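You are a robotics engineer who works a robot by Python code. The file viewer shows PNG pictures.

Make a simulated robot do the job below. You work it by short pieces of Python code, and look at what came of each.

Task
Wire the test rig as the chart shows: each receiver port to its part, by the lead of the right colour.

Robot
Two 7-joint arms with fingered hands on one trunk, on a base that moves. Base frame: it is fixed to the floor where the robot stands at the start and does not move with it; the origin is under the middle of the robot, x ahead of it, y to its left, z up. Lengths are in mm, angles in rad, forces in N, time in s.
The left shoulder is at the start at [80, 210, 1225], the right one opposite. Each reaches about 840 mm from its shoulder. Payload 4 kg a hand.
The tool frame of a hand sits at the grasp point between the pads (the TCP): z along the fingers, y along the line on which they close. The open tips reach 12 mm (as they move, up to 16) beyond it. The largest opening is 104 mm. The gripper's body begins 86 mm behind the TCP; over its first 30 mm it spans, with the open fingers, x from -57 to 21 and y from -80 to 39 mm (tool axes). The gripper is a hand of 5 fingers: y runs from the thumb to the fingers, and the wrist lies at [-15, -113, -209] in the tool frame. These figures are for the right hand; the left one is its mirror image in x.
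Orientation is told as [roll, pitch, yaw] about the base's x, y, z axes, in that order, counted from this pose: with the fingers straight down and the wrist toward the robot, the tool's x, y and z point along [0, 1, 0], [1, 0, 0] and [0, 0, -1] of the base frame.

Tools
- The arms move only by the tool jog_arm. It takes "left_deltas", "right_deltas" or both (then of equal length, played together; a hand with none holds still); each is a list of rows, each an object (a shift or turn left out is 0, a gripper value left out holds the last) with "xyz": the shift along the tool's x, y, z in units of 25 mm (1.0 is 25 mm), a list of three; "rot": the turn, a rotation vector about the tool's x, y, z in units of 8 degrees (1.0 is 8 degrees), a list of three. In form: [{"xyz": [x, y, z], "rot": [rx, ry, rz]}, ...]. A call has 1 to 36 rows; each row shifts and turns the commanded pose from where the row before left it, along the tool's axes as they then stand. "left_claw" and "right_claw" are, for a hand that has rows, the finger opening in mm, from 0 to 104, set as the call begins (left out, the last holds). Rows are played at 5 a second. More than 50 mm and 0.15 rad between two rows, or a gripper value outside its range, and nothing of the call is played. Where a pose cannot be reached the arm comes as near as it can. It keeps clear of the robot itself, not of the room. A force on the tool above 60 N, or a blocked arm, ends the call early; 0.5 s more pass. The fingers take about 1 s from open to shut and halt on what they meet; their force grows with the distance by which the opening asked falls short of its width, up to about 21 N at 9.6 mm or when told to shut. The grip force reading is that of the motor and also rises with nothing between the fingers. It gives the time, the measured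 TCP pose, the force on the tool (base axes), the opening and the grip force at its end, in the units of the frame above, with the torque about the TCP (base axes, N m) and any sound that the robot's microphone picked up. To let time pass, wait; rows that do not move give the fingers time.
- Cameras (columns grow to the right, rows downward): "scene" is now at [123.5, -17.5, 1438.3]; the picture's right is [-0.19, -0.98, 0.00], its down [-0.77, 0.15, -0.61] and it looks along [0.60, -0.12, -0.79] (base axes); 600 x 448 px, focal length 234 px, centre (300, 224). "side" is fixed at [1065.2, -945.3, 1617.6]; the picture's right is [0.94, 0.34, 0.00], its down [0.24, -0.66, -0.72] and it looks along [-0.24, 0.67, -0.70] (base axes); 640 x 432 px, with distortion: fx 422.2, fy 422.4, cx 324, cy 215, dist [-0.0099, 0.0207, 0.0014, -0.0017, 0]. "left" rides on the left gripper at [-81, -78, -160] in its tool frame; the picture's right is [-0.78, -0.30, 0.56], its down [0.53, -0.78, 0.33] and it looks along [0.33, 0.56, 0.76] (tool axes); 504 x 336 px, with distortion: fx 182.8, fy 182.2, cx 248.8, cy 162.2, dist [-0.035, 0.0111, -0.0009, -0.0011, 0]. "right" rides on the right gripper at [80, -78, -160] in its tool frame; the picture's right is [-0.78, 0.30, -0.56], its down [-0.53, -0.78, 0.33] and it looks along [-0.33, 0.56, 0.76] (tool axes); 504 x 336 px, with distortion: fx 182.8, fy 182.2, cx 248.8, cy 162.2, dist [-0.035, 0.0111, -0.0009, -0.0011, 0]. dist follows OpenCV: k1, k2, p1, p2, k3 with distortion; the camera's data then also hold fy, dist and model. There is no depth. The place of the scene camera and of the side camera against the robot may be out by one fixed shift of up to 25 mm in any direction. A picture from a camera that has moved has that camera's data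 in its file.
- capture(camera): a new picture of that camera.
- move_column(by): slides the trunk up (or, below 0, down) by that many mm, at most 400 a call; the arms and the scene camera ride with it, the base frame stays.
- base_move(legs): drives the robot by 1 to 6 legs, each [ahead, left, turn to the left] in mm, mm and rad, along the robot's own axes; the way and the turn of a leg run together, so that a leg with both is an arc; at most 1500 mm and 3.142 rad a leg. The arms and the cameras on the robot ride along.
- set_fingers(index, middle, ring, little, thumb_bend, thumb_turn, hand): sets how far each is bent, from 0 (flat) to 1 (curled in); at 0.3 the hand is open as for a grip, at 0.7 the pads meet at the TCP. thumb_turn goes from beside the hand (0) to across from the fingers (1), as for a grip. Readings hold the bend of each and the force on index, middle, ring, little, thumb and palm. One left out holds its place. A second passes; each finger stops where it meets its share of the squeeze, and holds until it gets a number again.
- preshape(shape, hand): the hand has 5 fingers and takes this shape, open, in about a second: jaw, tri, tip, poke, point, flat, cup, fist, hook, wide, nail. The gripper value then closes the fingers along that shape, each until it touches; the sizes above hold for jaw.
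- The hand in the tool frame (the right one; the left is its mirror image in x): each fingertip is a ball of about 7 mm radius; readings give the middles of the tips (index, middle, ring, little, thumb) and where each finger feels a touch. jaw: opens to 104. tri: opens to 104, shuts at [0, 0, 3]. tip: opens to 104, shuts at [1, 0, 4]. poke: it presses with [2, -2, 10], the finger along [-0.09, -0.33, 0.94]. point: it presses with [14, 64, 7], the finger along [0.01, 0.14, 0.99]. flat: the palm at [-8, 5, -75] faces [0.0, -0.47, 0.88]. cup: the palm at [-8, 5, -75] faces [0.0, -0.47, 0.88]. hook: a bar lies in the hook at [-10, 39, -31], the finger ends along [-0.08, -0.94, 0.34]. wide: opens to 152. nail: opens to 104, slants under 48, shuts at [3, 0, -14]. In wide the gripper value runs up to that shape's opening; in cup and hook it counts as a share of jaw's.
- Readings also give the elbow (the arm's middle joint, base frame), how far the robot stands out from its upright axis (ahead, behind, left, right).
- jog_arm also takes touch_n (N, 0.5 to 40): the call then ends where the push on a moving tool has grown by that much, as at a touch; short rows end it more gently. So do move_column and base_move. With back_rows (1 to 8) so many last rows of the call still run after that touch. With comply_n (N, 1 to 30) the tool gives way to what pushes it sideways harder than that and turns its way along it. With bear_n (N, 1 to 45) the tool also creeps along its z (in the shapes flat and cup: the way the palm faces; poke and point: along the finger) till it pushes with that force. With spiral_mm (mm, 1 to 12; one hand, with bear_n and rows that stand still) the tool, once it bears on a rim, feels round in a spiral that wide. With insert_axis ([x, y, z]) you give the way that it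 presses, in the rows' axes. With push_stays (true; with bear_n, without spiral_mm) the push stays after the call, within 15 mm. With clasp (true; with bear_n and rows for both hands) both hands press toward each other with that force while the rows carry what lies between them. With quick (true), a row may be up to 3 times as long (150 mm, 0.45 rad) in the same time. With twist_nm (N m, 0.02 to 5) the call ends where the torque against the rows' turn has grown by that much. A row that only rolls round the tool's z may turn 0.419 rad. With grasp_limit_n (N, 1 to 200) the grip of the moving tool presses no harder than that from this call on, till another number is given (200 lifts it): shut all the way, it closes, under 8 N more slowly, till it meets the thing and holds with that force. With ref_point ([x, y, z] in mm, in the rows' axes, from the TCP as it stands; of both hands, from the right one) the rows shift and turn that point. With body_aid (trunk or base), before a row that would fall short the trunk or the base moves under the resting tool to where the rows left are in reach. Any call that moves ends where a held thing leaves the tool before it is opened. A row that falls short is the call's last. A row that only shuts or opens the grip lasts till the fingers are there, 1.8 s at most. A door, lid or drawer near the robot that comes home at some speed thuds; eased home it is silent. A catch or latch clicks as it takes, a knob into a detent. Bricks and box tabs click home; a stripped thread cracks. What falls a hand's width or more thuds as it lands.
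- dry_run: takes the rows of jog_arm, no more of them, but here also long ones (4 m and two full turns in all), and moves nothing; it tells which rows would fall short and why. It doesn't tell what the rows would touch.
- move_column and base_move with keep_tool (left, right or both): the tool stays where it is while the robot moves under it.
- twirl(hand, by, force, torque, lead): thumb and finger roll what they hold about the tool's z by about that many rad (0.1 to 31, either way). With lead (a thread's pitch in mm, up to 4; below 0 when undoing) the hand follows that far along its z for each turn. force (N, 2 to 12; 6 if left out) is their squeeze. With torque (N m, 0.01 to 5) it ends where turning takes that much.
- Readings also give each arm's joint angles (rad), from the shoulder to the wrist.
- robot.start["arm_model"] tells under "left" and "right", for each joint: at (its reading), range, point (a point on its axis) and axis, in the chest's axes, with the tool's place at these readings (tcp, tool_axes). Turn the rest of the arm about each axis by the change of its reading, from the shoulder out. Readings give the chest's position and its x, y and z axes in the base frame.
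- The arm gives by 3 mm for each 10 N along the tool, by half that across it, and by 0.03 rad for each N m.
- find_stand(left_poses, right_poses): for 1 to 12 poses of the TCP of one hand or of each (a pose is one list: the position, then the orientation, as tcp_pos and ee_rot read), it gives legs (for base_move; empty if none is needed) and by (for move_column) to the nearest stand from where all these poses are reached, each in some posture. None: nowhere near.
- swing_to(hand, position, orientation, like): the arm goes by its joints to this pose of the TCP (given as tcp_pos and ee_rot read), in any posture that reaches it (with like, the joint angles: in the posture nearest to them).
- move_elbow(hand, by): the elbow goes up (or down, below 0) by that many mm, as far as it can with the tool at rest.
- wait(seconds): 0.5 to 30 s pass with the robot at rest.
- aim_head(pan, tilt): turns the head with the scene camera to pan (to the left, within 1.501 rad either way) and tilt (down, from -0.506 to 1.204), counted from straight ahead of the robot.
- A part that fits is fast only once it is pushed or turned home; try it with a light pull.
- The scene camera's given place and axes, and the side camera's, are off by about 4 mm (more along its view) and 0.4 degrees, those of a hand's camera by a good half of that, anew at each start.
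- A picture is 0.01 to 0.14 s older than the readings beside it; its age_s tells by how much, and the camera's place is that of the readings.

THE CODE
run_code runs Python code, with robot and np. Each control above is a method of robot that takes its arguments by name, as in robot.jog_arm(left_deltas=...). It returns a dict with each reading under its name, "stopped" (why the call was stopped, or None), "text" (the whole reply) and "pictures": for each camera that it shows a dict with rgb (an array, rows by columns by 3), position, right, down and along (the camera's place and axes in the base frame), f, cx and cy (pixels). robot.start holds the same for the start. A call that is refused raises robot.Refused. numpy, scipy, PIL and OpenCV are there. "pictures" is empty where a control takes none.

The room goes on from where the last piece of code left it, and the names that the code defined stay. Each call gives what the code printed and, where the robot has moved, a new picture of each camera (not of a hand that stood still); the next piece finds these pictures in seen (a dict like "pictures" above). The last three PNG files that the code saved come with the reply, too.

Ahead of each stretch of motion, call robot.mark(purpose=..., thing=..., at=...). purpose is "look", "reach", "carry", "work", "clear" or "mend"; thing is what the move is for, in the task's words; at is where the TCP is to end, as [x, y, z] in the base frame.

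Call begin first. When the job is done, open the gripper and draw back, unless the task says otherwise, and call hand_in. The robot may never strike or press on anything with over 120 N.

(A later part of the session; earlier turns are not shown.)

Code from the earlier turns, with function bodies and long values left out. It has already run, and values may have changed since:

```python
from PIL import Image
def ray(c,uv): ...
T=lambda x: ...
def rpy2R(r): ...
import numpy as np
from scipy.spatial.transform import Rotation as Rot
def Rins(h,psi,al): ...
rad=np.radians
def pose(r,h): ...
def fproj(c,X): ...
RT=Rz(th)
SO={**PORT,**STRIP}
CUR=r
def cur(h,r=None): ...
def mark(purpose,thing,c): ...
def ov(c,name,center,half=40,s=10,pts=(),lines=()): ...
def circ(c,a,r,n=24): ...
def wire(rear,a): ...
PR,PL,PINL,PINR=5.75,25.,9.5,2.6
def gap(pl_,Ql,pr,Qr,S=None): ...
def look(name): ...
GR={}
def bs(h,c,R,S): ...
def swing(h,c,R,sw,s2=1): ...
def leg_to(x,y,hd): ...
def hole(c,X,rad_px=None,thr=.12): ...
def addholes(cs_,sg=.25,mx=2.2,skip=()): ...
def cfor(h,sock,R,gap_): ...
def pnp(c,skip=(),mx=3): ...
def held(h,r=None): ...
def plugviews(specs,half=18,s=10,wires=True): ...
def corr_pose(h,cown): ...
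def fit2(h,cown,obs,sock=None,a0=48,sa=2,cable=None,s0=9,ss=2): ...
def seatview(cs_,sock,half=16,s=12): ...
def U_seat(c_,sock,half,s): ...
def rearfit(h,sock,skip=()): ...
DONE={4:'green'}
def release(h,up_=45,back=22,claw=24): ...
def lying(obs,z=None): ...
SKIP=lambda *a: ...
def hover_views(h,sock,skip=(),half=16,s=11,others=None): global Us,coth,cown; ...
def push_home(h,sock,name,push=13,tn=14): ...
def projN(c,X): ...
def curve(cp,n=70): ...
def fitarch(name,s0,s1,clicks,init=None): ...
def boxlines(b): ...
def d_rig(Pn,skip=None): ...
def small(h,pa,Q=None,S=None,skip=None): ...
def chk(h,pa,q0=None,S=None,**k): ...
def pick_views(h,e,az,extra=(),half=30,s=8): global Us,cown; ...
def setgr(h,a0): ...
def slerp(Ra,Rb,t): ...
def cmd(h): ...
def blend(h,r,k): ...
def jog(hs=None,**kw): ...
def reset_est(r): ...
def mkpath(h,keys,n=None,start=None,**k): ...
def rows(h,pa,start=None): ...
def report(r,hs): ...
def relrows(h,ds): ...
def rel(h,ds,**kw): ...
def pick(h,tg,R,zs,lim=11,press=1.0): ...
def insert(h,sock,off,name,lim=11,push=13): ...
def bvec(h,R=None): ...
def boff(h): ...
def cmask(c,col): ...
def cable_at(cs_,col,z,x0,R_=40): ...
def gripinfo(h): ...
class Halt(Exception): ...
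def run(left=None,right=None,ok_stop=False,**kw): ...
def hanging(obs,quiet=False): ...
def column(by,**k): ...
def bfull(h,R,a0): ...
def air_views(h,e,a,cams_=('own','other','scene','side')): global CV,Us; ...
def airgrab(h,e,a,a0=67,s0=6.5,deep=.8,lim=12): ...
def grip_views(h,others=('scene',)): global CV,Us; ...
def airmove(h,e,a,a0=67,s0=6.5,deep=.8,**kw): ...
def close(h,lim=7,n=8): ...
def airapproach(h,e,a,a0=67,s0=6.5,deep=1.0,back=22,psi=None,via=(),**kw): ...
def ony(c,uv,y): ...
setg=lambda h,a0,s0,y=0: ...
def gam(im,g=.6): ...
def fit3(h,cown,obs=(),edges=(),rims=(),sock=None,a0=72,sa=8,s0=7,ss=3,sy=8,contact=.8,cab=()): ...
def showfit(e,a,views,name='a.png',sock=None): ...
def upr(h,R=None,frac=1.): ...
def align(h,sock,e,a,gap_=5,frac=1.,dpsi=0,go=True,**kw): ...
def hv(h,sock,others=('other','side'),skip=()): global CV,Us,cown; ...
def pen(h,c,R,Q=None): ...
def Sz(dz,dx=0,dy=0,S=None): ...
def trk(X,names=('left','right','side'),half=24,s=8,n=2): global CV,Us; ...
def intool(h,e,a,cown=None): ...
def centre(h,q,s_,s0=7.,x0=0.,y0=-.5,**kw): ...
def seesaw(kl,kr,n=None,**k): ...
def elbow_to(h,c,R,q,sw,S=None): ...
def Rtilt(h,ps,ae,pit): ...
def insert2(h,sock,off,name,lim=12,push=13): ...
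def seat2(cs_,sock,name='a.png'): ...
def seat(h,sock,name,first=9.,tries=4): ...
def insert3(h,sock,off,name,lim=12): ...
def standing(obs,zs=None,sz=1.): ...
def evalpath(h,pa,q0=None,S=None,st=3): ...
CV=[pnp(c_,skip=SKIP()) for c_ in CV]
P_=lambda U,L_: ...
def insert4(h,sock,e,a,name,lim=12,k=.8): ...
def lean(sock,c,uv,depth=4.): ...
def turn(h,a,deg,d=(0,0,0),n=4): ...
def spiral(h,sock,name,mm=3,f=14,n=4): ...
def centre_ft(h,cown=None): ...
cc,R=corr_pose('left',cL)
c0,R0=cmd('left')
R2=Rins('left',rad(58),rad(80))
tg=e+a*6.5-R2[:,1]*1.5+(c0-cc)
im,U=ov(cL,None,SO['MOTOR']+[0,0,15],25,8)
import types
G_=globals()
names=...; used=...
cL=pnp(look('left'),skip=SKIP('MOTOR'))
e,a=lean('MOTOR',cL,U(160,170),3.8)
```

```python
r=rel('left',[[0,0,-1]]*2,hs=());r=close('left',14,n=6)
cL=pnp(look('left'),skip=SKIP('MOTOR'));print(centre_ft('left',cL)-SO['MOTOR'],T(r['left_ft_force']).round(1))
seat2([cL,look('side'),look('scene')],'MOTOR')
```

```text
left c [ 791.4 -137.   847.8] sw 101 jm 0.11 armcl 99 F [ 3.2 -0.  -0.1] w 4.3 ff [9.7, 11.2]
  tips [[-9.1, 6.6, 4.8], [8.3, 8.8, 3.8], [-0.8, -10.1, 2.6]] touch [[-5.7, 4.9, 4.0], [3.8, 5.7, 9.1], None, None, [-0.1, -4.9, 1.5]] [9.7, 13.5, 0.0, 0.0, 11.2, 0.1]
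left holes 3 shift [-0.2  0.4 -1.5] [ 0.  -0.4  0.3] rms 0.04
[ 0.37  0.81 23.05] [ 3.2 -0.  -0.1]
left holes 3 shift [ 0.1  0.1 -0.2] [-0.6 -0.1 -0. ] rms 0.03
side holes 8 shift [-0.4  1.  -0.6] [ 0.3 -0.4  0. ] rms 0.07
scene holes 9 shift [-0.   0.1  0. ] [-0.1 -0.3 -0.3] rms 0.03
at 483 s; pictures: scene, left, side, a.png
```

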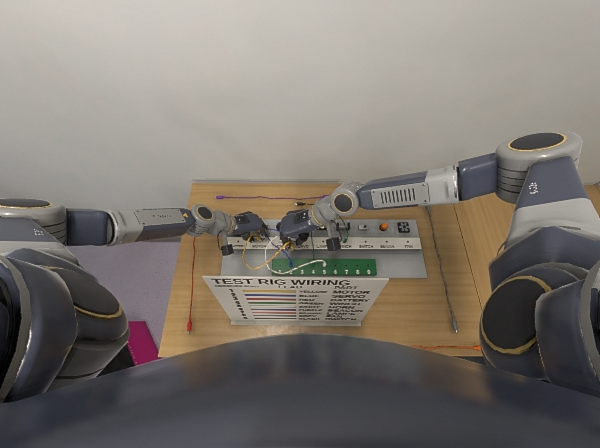

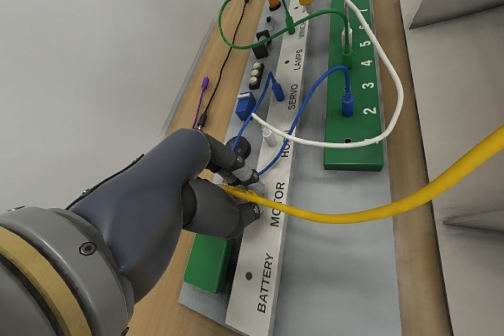

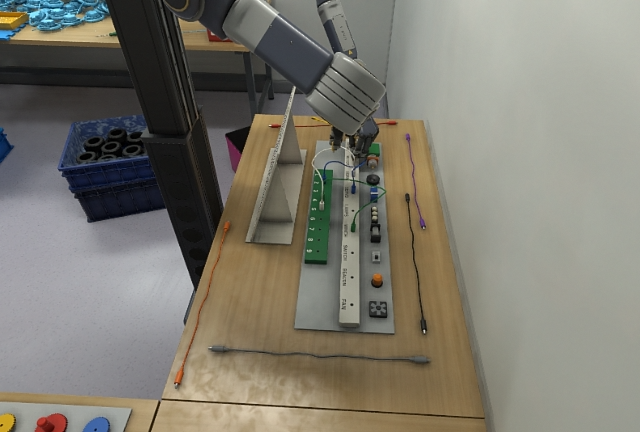

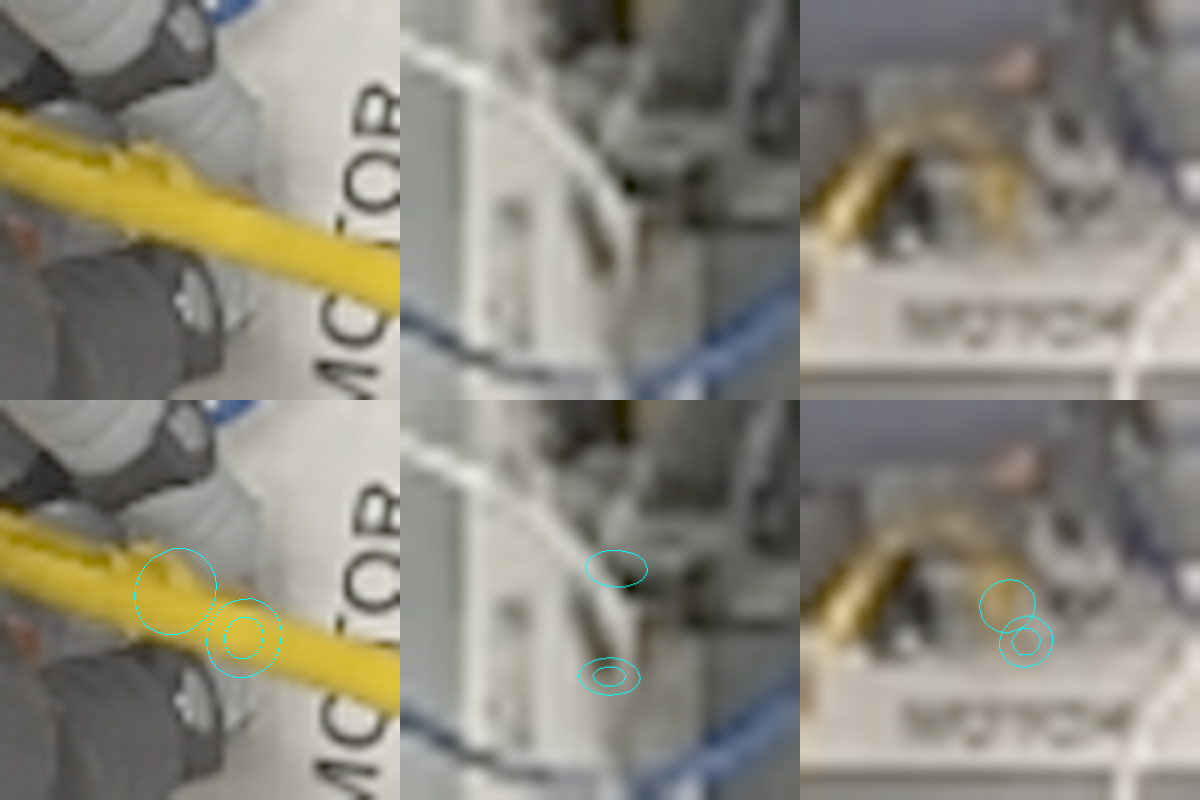

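```python
mark('work','yellow lead into MOTOR',SO['MOTOR']+[0,0,16])
r=turn('left',np.array([-.1,0,-1.]),6,(.3,-.3,0),n=4)
r=rel('left',[[0,0,-1]]*10+[[0,0,0]]*3,hs=());F=T(r['left_ft_force']);ok='snap' in r['text'];print(ok,F.round(1),cur('left')[0].round(1),r['left_torque'])
if ok: DONE['MOTOR']='yellow'
gripinfo('left');cL=pnp(look('left'),skip=SKIP('MOTOR'));print(centre_ft('left',cL)-SO['MOTOR']);seat2([cL,look('side'),look('scene')],'MOTOR')
```

```text
hcl 36
F [-0.4 -0.6  0. ] False
NOTE ['heard: snap']
True [-2.4  1.  11.7] [ 790.  -139.1  840.7] [-0.04, 0.01, 0.02]
  tips [[-9.0, 6.8, 3.9], [7.1, 9.4, 4.0], [0.6, -8.7, 2.0]] touch [[-5.7, 3.3, 3.4], [5.5, 5.0, 5.7], None, None, [-0.5, -5.6, 1.6]] [8.5, 10.1, 0.0, 0.1, 15.2, 0.0]
left holes 3 shift [ 0.5  0.5 -0.9] [-2.3  1.4  1.1] rms 0.22
[ 0.47 -1.42 17.3 ]
left holes 3 shift [ 0.1  0.4 -0.3] [-2.   0.4  0.4] rms 0.19
side holes 8 shift [-0.4  1.  -0.6] [ 0.3 -0.4  0.1] rms 0.06
scene holes 8 shift [-0.1 -0.2  0.2] [ 0.2 -0.1  0.3] rms 0.03
at 488 s; pictures: scene, left, side, a.png
```

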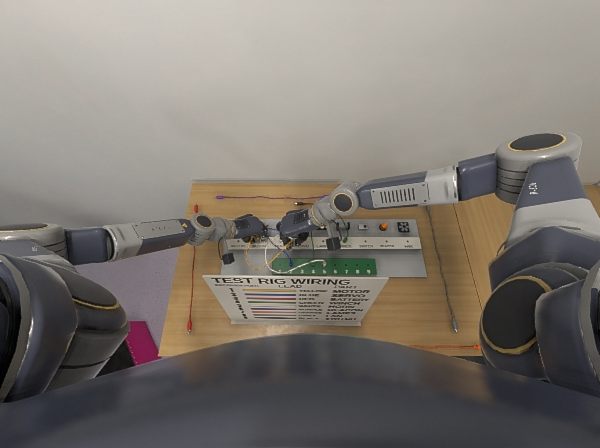

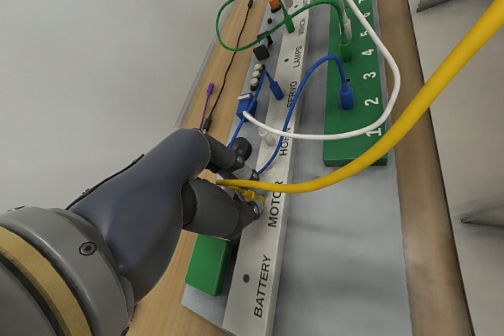

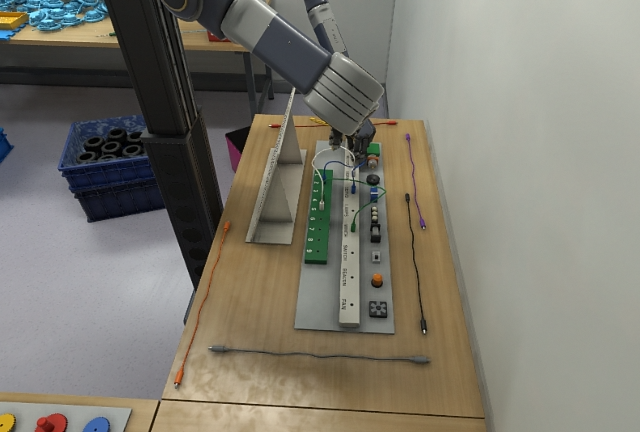

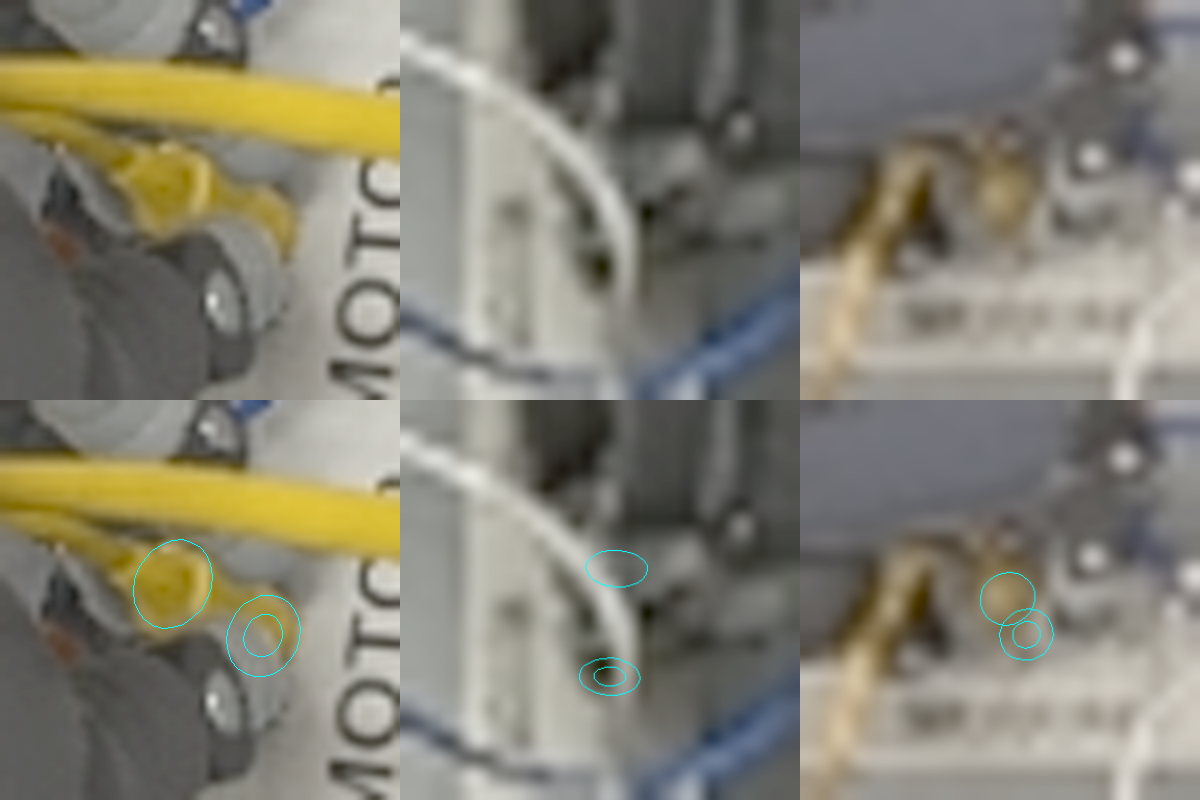

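```python
cl,Rl=cur('left');b=bvec('left');cV=np.array([865,-60,945.]);RV=Rins('left',rad(62),rad(78))
pl=[(cl,Rl)]*3+mkpath('left',[(cl-b*10+[0,0,10],Rl),(cl-b*30+[0,6,45],Rl),(cV,RV)],start=(cl,Rl),v=22)
cr,Rr=cmd('right');RR=upr('right',Rins('right',rad(90),rad(78)));c1=cfor('right',1,RR,7)
pr=mkpath('right',[(c1+[6,2,60],RR),(c1+[1,3,22],RR),(c1,RR)],v=12,ramp=1.5)
Ql=chk('left',pl);Qr=chk('right',pr);print(gap(pl[-1:],Ql[-1:],pr,Qr))
mark('clear','yellow lead',cV);r=run(left=pl,left_claw=26)
mark('carry','yellow lead to port 1',c1);r=run(right=pr)
gripinfo('right');hv('right',1,others=('other','side','scene'));print(centre_ft('right',cown)-SO[1])
```

```text
left n 12 armcl 79 handcl 35 jm 0.14 err 0.0 sw [92, 96, 100, 102] qend [ 0.94  1.28 -2.28  1.2  -0.61  0.65  1.73]
  rig 10@0 table 47 {'blue': '15@0'}
right n 13 armcl 78 handcl 14 jm 0.36 err 0.0 sw [112, 114, 114, 111, 107] qend [ 0.34  0.81 -2.11  1.18  1.83 -0.43 -0.97]
  rig 19@12 table 65 {'blue': '-7@12', 'white': '1@12'}
131
left c [864.7 -59.3 945.4] sw 101 jm 0.29 armcl 138 F [ 0.2  0.3 -0.4] w 24.5 ff [0.0, 0.0]
  err {'left': [-0.3, 0.7, 0.4]}
right c [ 705.8 -218.5  860. ] sw 108 jm 0.44 armcl 76 F [-0.1  0.1  1. ] w 0.1 ff [7.0, 7.2]
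  err {'right': [-0.4, -0.5, 1.5]}
  tips [[10.6, 7.1, 4.6], [-9.4, 0.3, 1.5], [-1.8, -3.4, 2.2]] touch [[8.6, 7.9, 1.8], [-4.8, 2.2, 1.1], None, None, [-1.3, 0.8, 2.6]] [7.0, 5.1, 0.1, 0.0, 7.2, 0.0]
right holes 0 shift [0. 0. 0.] [0. 0. 0.] rms None
left holes 3 shift [ 0.3  0.7 -0.5] [-0.8 -0.2 -1.1] rms 0.04
side holes 8 shift [-0.4  1.1 -0.6] [ 0.3 -0.4 -0.1] rms 0.06
scene holes 9 shift [-0.1  0.1  0.1] [-0.1 -0.3 -0. ] rms 0.03
[7.0, 5.1, 0.1, 0.0, 7.2, 0.0] [[10.6, 7.1, 4.6], [-9.4, 0.3, 1.5], [-1.8, -3.4, 2.2]] pred tip-hole [-0.5 -0.4  8.6] a [-0.  0. -1.]
[ 0.4   2.08 37.77]
at 494 s; pictures: scene, right, left, side, a.png
```

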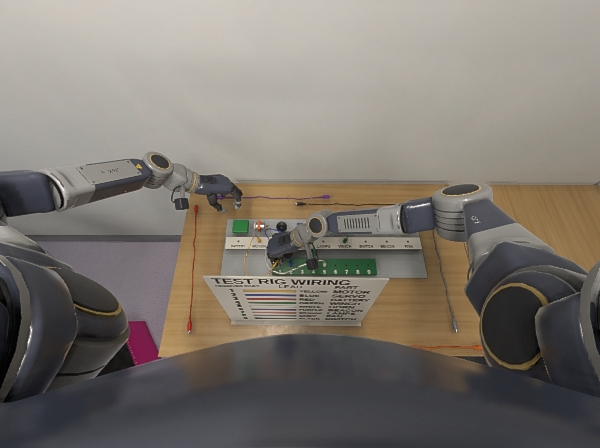

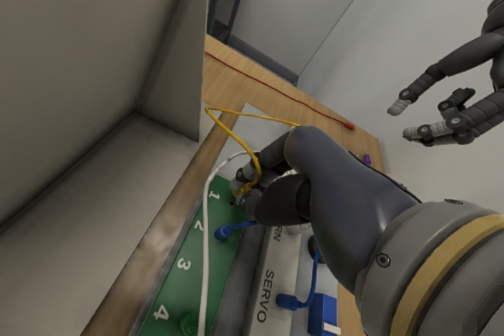

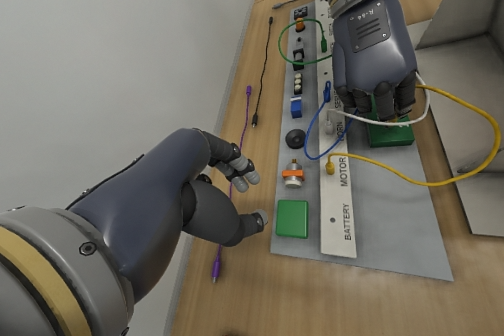

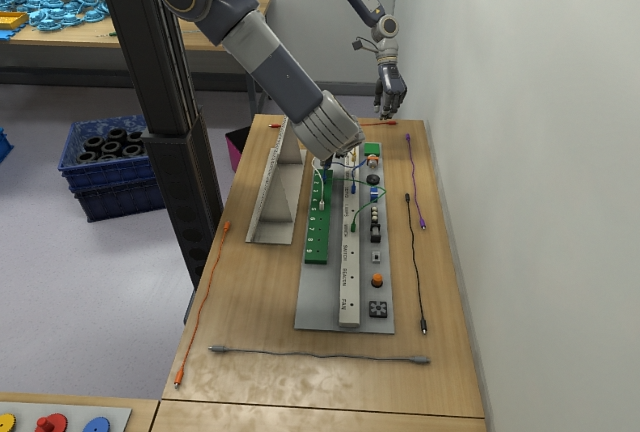

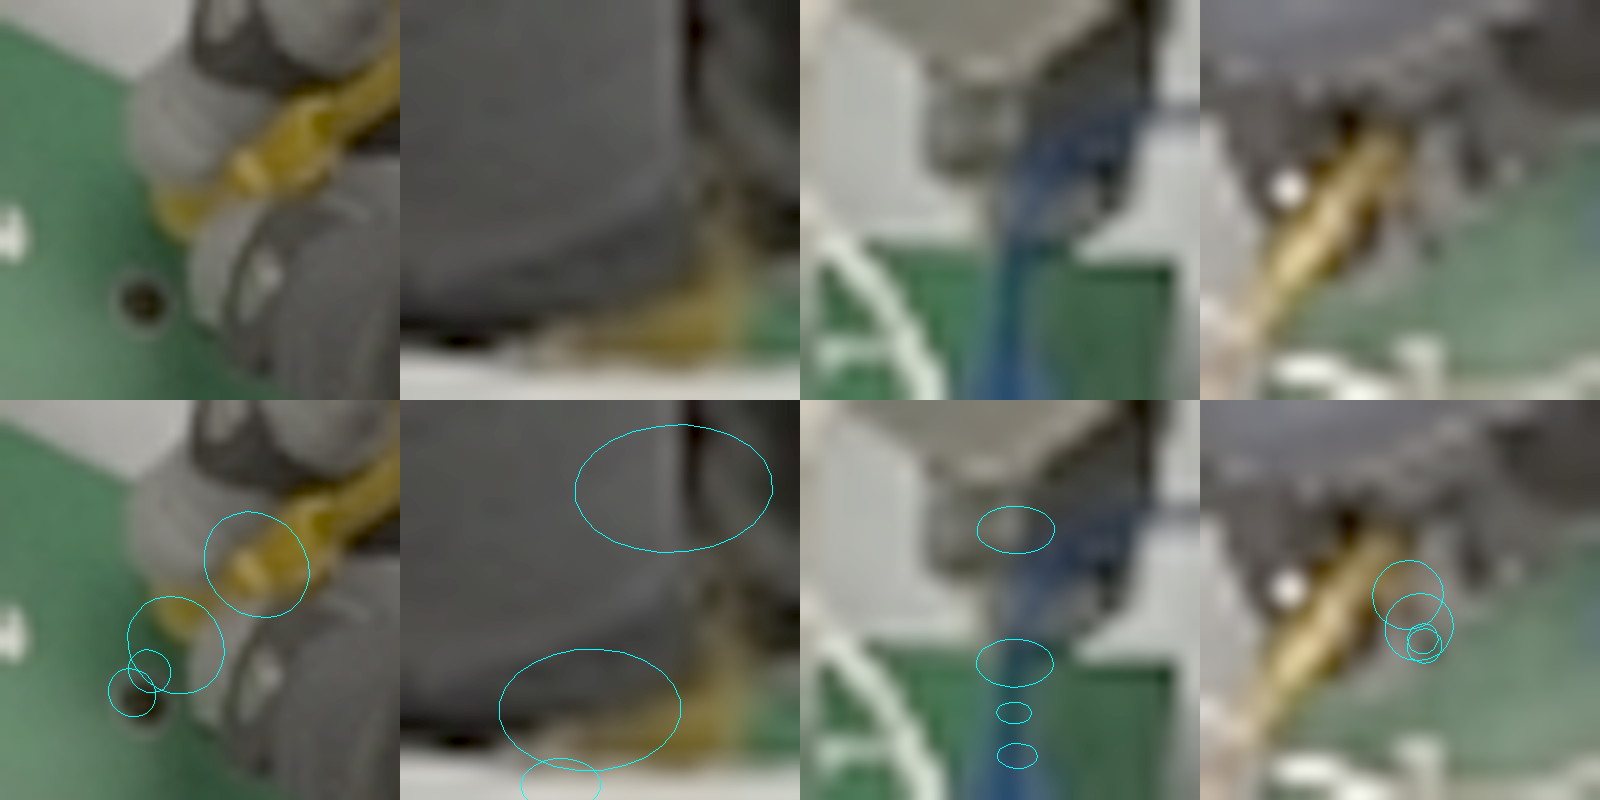

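```python
cown=pnp(look('right'),skip=SKIP(),mx=4);CV[0]=cown;X=cur('right')[0]+[0,3,-12]
o=[ov(cown,None,X,24,10),ov(CV[1],None,X,20,12),ov(CV[3],None,X,12,20)];Us=[x[1] for x in o];Image.fromarray(gam(np.hstack([x[0] for x in o]),.7)).save('a.png')
```

```text
right holes 0 shift [0. 0. 0.] [0. 0. 0.] rms None
at 494 s; pictures: a.png
```

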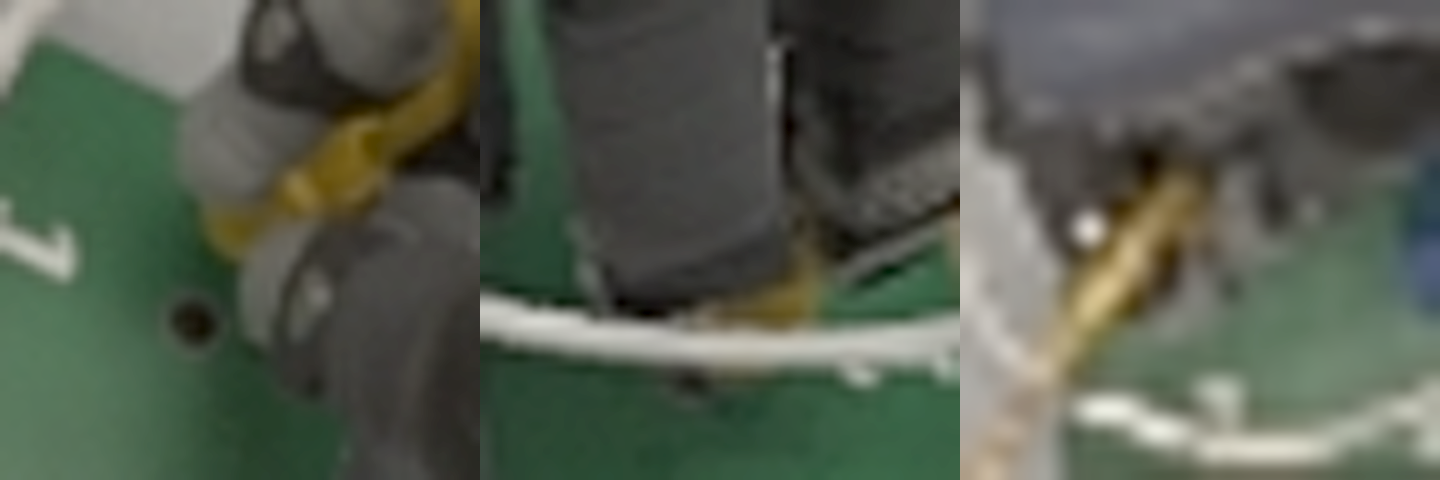

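```python
def reg(c,sock,uv):
    o,v=ray(c,uv);X=RT@SO[sock];d=(X-o)-v*((X-o)@v);c2=dict(c);c2['position']=np.array(c['position'])+d;print('reg shift',T(d).round(1));return c2
cown=reg(cown,1,Us[0](194,324));CV[0]=cown
e,a=fit3('right',cown,obs=[(cown,Us[0](322,178),0,.9)],edges=[(CV[1],Us[1](340,275),.5)],rims=[(cown,Us[0](203,215),PL,.4),(cown,Us[0](215,248),PL,.4),(cown,Us[0](240,262),PL,.5),(cown,Us[0](277,192),0,.6)],cab=[(cown,Us[0](385,142),.7)],sock=1,a0=80,sa=8,s0=6,ss=2,sy=15)
showfit(e,a,[(cown,24,10),(CV[1],20,12),(CV[3],12,20)],'a.png',1)
```

```text
reg shift [-1.9  0.8 -0. ]
right alpha 88.8 ay -10.6 s 5.0 rear(tool) [ 1.1  5.5 -0.6] a [-0.2  -0.13 -0.97] tip-hole [-8.  -2.3  8. ] sd [0.7 0.9 1.5] 
  res [-0.6 -0.1 -1.6  1.2  1.4 -2.7  1.6  0.1  3.3  1.5 -0.8 -0.5  1.1 -0.7]
at 494 s; pictures: a.png
```

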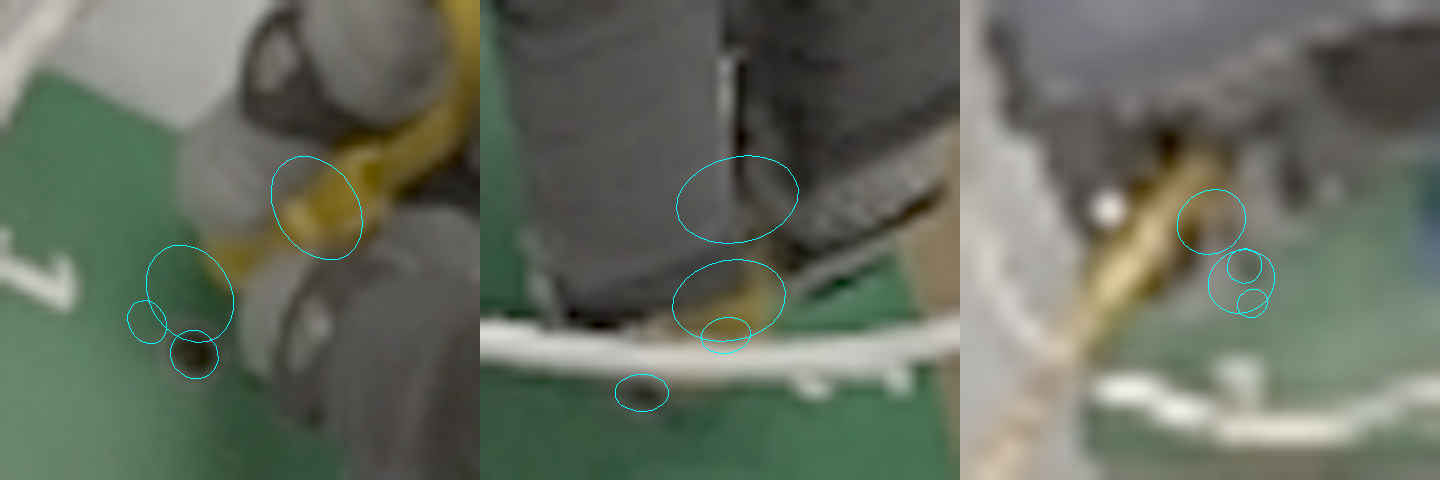

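```python
e,a=fit3('right',cown,obs=[(cown,Us[0](324,174),0,.8),(cown,Us[0](252,213),PL,.5),(CV[1],Us[1](272,330),PL,.8)],edges=[(CV[1],Us[1](340,280),.5)],cab=[(cown,Us[0](385,140),.7)],sock=1,a0=78,sa=8,s0=6,ss=2,sy=15)
showfit(e,a,[(cown,24,10),(CV[1],20,12),(CV[3],12,20)],'a.png',1)
```

```text
right alpha 78.1 ay 9.4 s 6.0 rear(tool) [ 2.2  4.6 -3.2] a [-0.01  0.21 -0.98] tip-hole [-2.2  8.7 10.5] sd [0.6 0.8 1. ] 
  res [-0.5 -0.   0.  -0.1  0.1 -0.2 -0.4  0.4  3.   1.8 -0.1  0.   0.   0.6]
at 494 s; pictures: a.png
```

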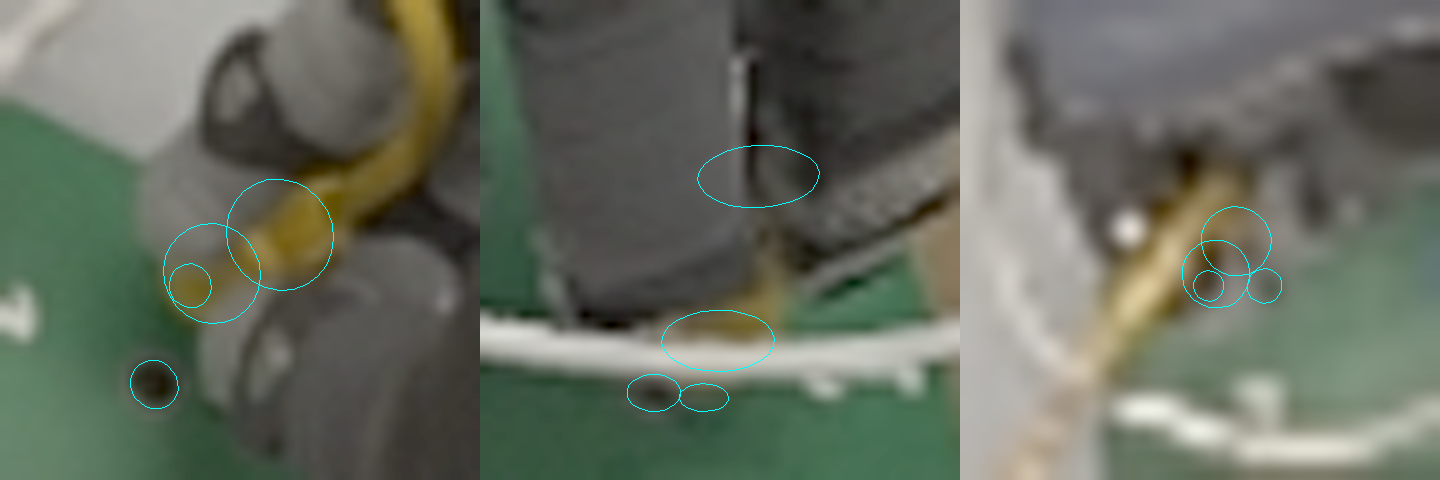

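```python
r=align('right',1,e,a,gap_=6,grasp_limit_n=9)
def hv2(h,sock,others=('other','scene')):
    global cown,CV,Us
    o='left' if h=='right' else 'right';cown=pnp(look(h),skip=SKIP(sock));CV=[cown]+[pnp(look(o if n=='other' else n),skip=SKIP(sock)) for n in others]
    cc,R=corr_pose(h,cown);e,a=GR[h];e,a=cc+R@e,R@a;top=[];bot=[];Us=[]
    for i,c_ in enumerate(CV):
        k=c_['f']/np.linalg.norm(T(c_['position'])-e);hf=20 if k>.6 else 10;s_=200//hf
        im,U_=ov(c_,None,e+a*18,hf,s_);top.append(gam(im,.7));Us.append(U_)
        bot.append(gam(ov(c_,None,e+a*18,hf,s_,lines=wire(e,a)+[circ(SO[sock],[0,0,1],3)])[0],.7))
    Image.fromarray(np.vstack([np.hstack(top),np.hstack(bot)])).save('a.png');gripinfo(h)
    print('pred tip-hole',(e+a*(PL+PINL)-SO[sock]).round(1),'a',a.round(2),'grip centre',(centre_ft(h,cown)-SO[sock]).round(1))
hv2('right',1)
```

```text
right n 6 armcl 77 handcl 14 jm 0.33 err 0.0 sw [119, 129] qend [ 0.07  1.   -2.24  1.2   1.66 -0.38 -0.43]
  rig 20@0 table 57 {'blue': '-7@0', 'white': '-1@4'}
  move [ 1.8 -2.7 -2.6] turn 12.4
right c [ 709.9 -219.9  856.4] sw 131 jm 0.31 armcl 73 F [ 0.3  0.1 -1.4] w 0.1 ff [6.9, 6.6]
  err {'right': [2.1, 1.1, -0.2]}
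right holes 0 shift [0. 0. 0.] [0. 0. 0.] rms None
left holes 5 shift [ 0.6  0.6 -0.2] [-0.7 -1.5 -3.2] rms 0.74
scene holes 9 shift [-0.   0.   0.1] [-0.1 -0.1  0.3] rms 0.02
  tips [[10.6, 7.1, 4.6], [-9.4, 0.3, 1.5], [-2.4, -5.0, 2.0]] touch [[8.8, 8.5, 1.4], [-5.5, 2.1, 0.4], None, None, [-2.2, 0.1, 2.0]] [6.9, 5.1, 0.1, 0.0, 6.6, 0.0]
pred tip-hole [4.4 0.6 5.1] a [ 0.01 -0.   -1.  ] grip centre [ 4.4  0.2 34. ]
at 495 s; pictures: scene, right, side, a.png
```

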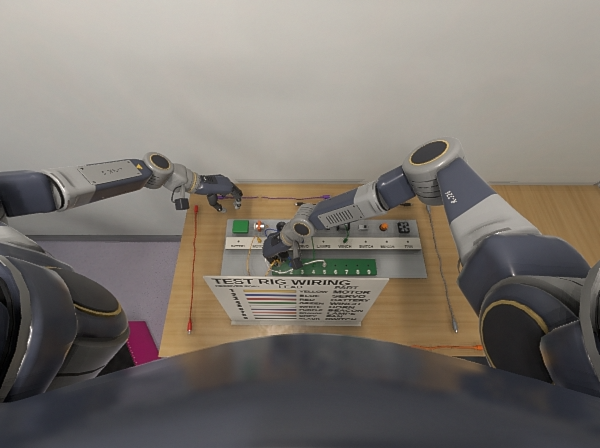

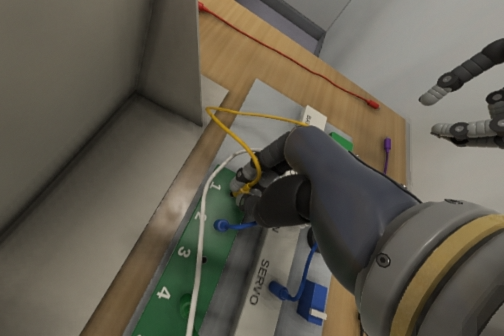

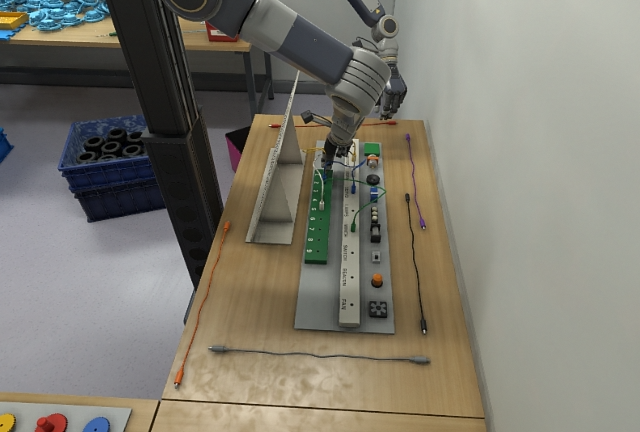

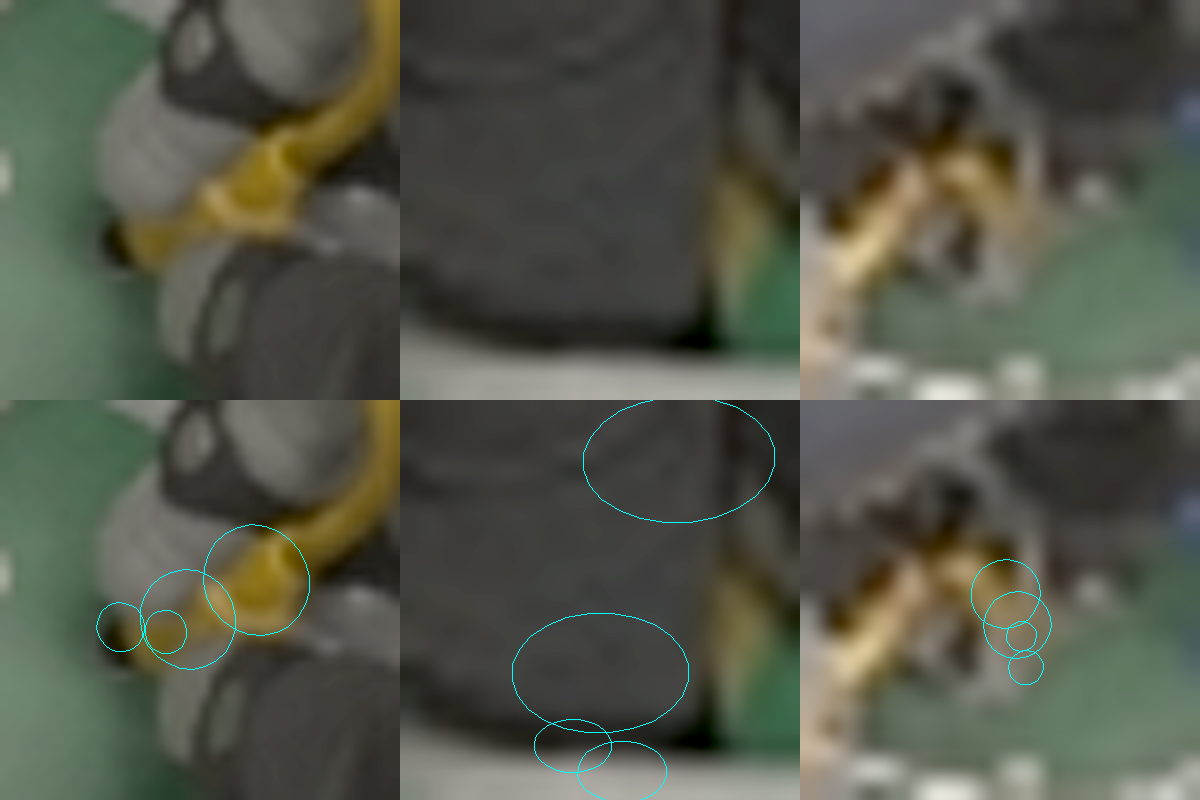

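```python
im,U3_=ov(cown,'b.png',SO[3],12,16,lines=[circ(SO[3],[0,0,1],3.15)])
cown=reg(cown,1,Us[0](125,243));CV[0]=cown
e,a=fit3('right',cown,obs=[(cown,Us[0](254,187),0,.5),(cown,Us[0](173,222),PL,.5)],edges=[(CV[1],Us[1](372,225),.7)],cab=[(cown,Us[0](310,153),.7)],sock=1,a0=80,sa=5,s0=6,ss=1.5,sy=12)
showfit(e,a,[(cown,20,10),(CV[1],20,10),(CV[2],10,20)],'a.png',1);print((centre_ft('right',cown)-SO[1]).round(1))
```

```text
reg shift [-1.4  1.5  0.1]
right alpha 81.1 ay 8.0 s 6.0 rear(tool) [ 2.3  4.1 -2.9] a [-0.05 -0.02 -1.  ] tip-hole [1.1 0.7 5.1] sd [0.8 0.9 1.4] 
  res [-0.2 -0.6 -0.1  0.1  1.  -0.4  3.5  2.8  0.8 -0.   0.2  0.7]
[ 3.1  1.7 34.2]
at 495 s; pictures: b.png, a.png
```

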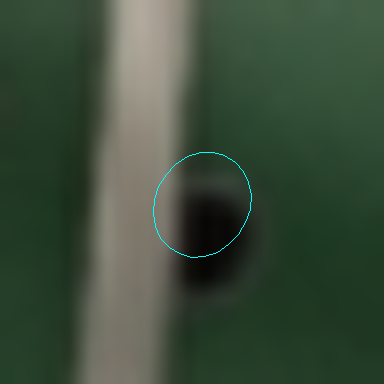

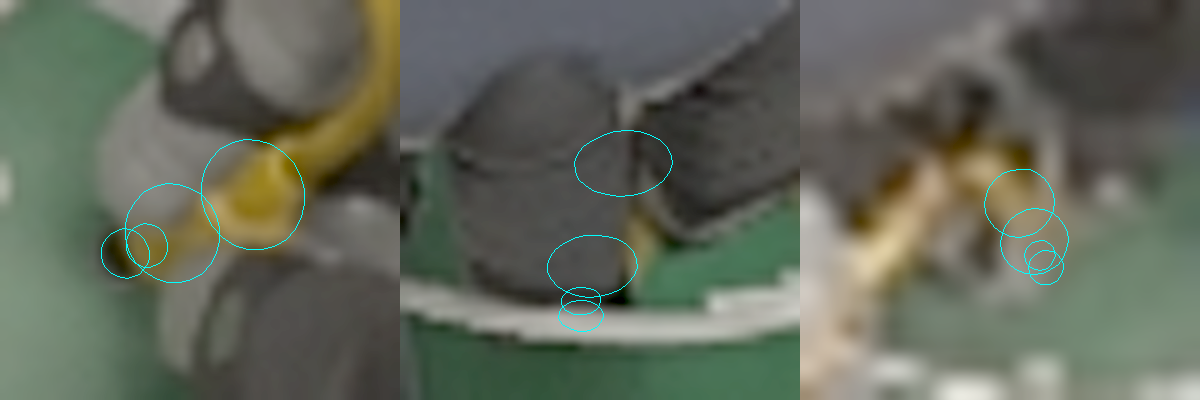

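```python
def enter(h,sock,e,a,name,depth=3.,**kw):
    mark('work',name+' lead into %s'%(('port %d'%sock) if isinstance(sock,int) else sock),SO[sock]+[0,0,16])
    cc,R=cmd(h);w=np.cross(a,[0,0,-1.]);n=np.linalg.norm(w);dR=Rot.from_rotvec(w/n*np.arcsin(n)).as_matrix();R2=dR@R
    tip=e+a*(PL+PINL);rel_=R@(GR[h][0]+GR[h][1]*(PL+PINL));g=min(3.,tip[2]-SO[sock][2])
    c2=cc+(SO[sock]+[0,0,g]-tip)+rel_-dR@rel_;m=max(2,int(np.ceil(np.linalg.norm(c2-cc)/2)),int(np.ceil(np.arcsin(n)/.035)))
    pa=[(cc+(c2-cc)*k/m,slerp(R,R2,k/m)) for k in range(1,m+1)];m2=int(np.ceil(g+depth));pa+=[(c2-[0,0,(g+depth)*k/m2],R2) for k in range(1,m2+1)];pa+=pa[-1:]*3
    z0=cur(h)[0][2];r=jog(hs=(),**{h+'_deltas':rows(h,pa)},touch_n=4.5,**kw);F=T(r[h+'_ft_force'])
    d=(z0-cur(h)[0][2])-(cc[2]-c2[2])-g;print('enter: stopped',(r['stopped'] or '')[:30],'depth %.1f'%d,'F',F.round(1),r[h+'_finger forces']);return r,F,d
def press(h,sock,name,d=11.,lim=13,lat=(0,0)):
    n=int(np.ceil(d/1.));r=rel(h,[[lat[0]/3,lat[1]/3,-d/n]]*3+[[0,0,-d/n]]*(n-3)+[[0,0,0]]*3,hs=(),grasp_limit_n=lim);ok='snap' in r['text']
    print('SNAP' if ok else 'no snap','F',T(r[h+'_ft_force']).round(1),'z %.1f'%(cur(h)[0][2]-SO[sock][2]),r[h+'_finger forces'],r['stopped'] or '')
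    if ok: DONE[sock]=name
    return ok
r,F,d=enter('right',1,e,a,'yellow')
if d>1.5 and np.linalg.norm(F[:2])<1.6 and F[2]<3.5: ok=press('right',1,'yellow')
gripinfo('right');seat2([look('right'),look('left'),look('scene')],1)
```

```text
enter: stopped  depth 1.6 F [-0.3 -0.4  2.4] [12.7, 11.2, 0.0, 0.0, 8.8, 0.0]
no snap F [-1.4 -4.1 16.1] z 19.9 [14.5, 9.9, 0.1, 0.0, 13.8, 0.1] 
  tips [[8.6, 2.2, 4.0], [-10.0, -1.8, 1.7], [-2.0, -2.9, 1.8]] touch [[5.9, 6.3, 1.6], [-6.1, 5.0, -0.7], None, None, [-2.5, 0.8, 1.2]] [14.5, 9.9, 0.1, 0.0, 13.8, 0.1]
right holes 0 shift [0. 0. 0.] [0. 0. 0.] rms None
left holes 4 shift [0.4 0.8 0.7] [ 0.9 -3.   0.2] rms 0.73
scene holes 9 shift [-0.1  0.  -0. ] [ 0.  -0.3 -0.1] rms 0.03
at 501 s; pictures: scene, right, side, a.png
```

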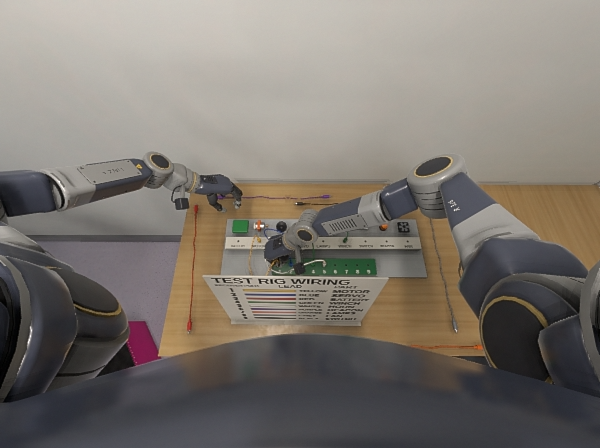

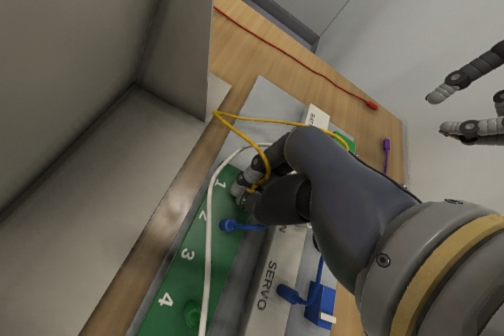

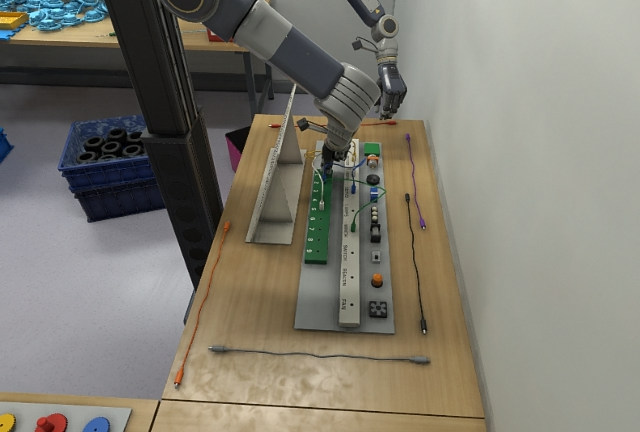

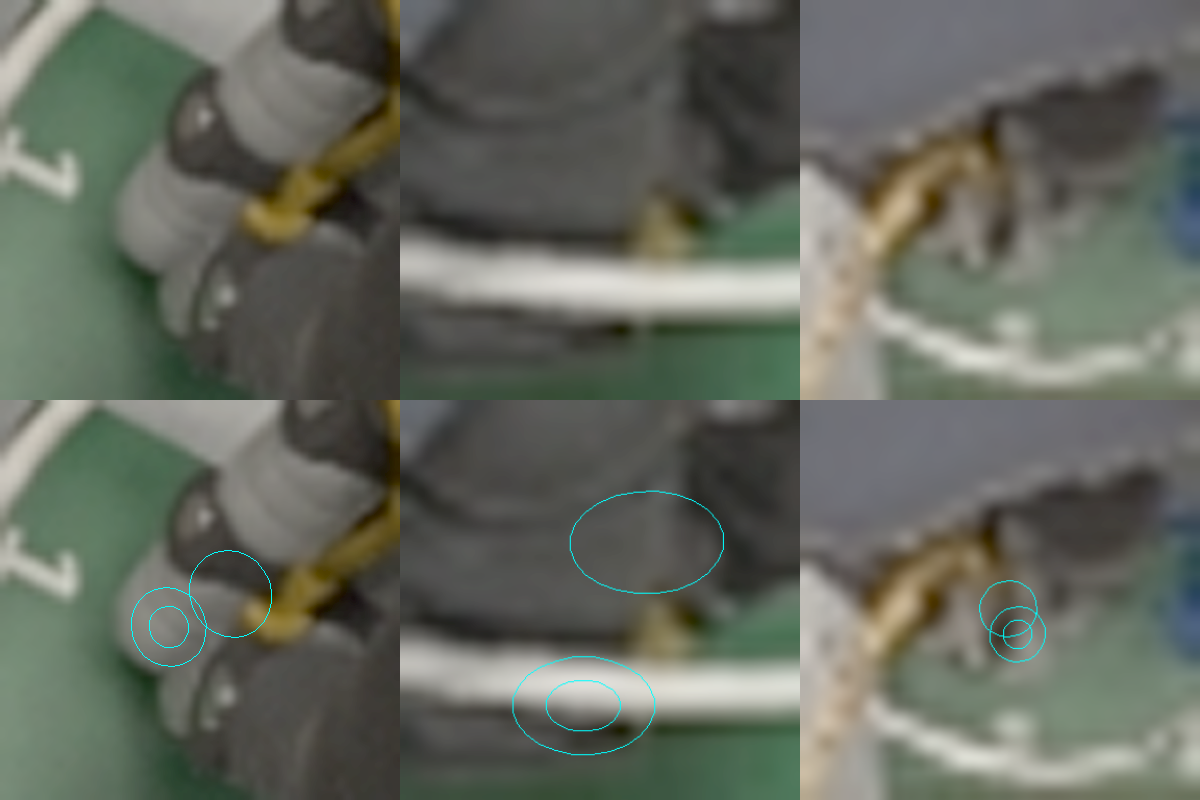

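```python
r=rel('right',[[0,0,1.5]]*5+[[0,0,0]]*3,hs=());print(T(r['right_ft_force']).round(1),cur('right')[0]-SO[1]);gripinfo('right')
cown=look('right');print((centre_ft('right')-SO[1]).round(1))
seat2([cown,look('left'),look('scene')],1)
```

```text
[-1.7 -1.9 -1.7] [ 1.72 -7.71 20.3 ]
  tips [[6.9, 3.5, 4.4], [-9.9, -1.0, 2.6], [-2.0, -2.9, 1.8]] touch [[5.6, 6.4, 0.5], [-5.4, 5.2, -1.4], None, None, [-0.3, 1.0, 1.6]] [11.8, 8.5, 0.0, 0.0, 10.6, 0.0]
[ 3.8 -1.  20.5]
right holes 0 shift [0. 0. 0.] [0. 0. 0.] rms None
left holes 4 shift [1.5 0.9 0.7] [ 1.3 -1.8 -0.7] rms 0.78
scene holes 9 shift [-0.1  0.   0.2] [-0.1 -0.3 -0. ] rms 0.03
at 503 s; pictures: scene, side, a.png
```

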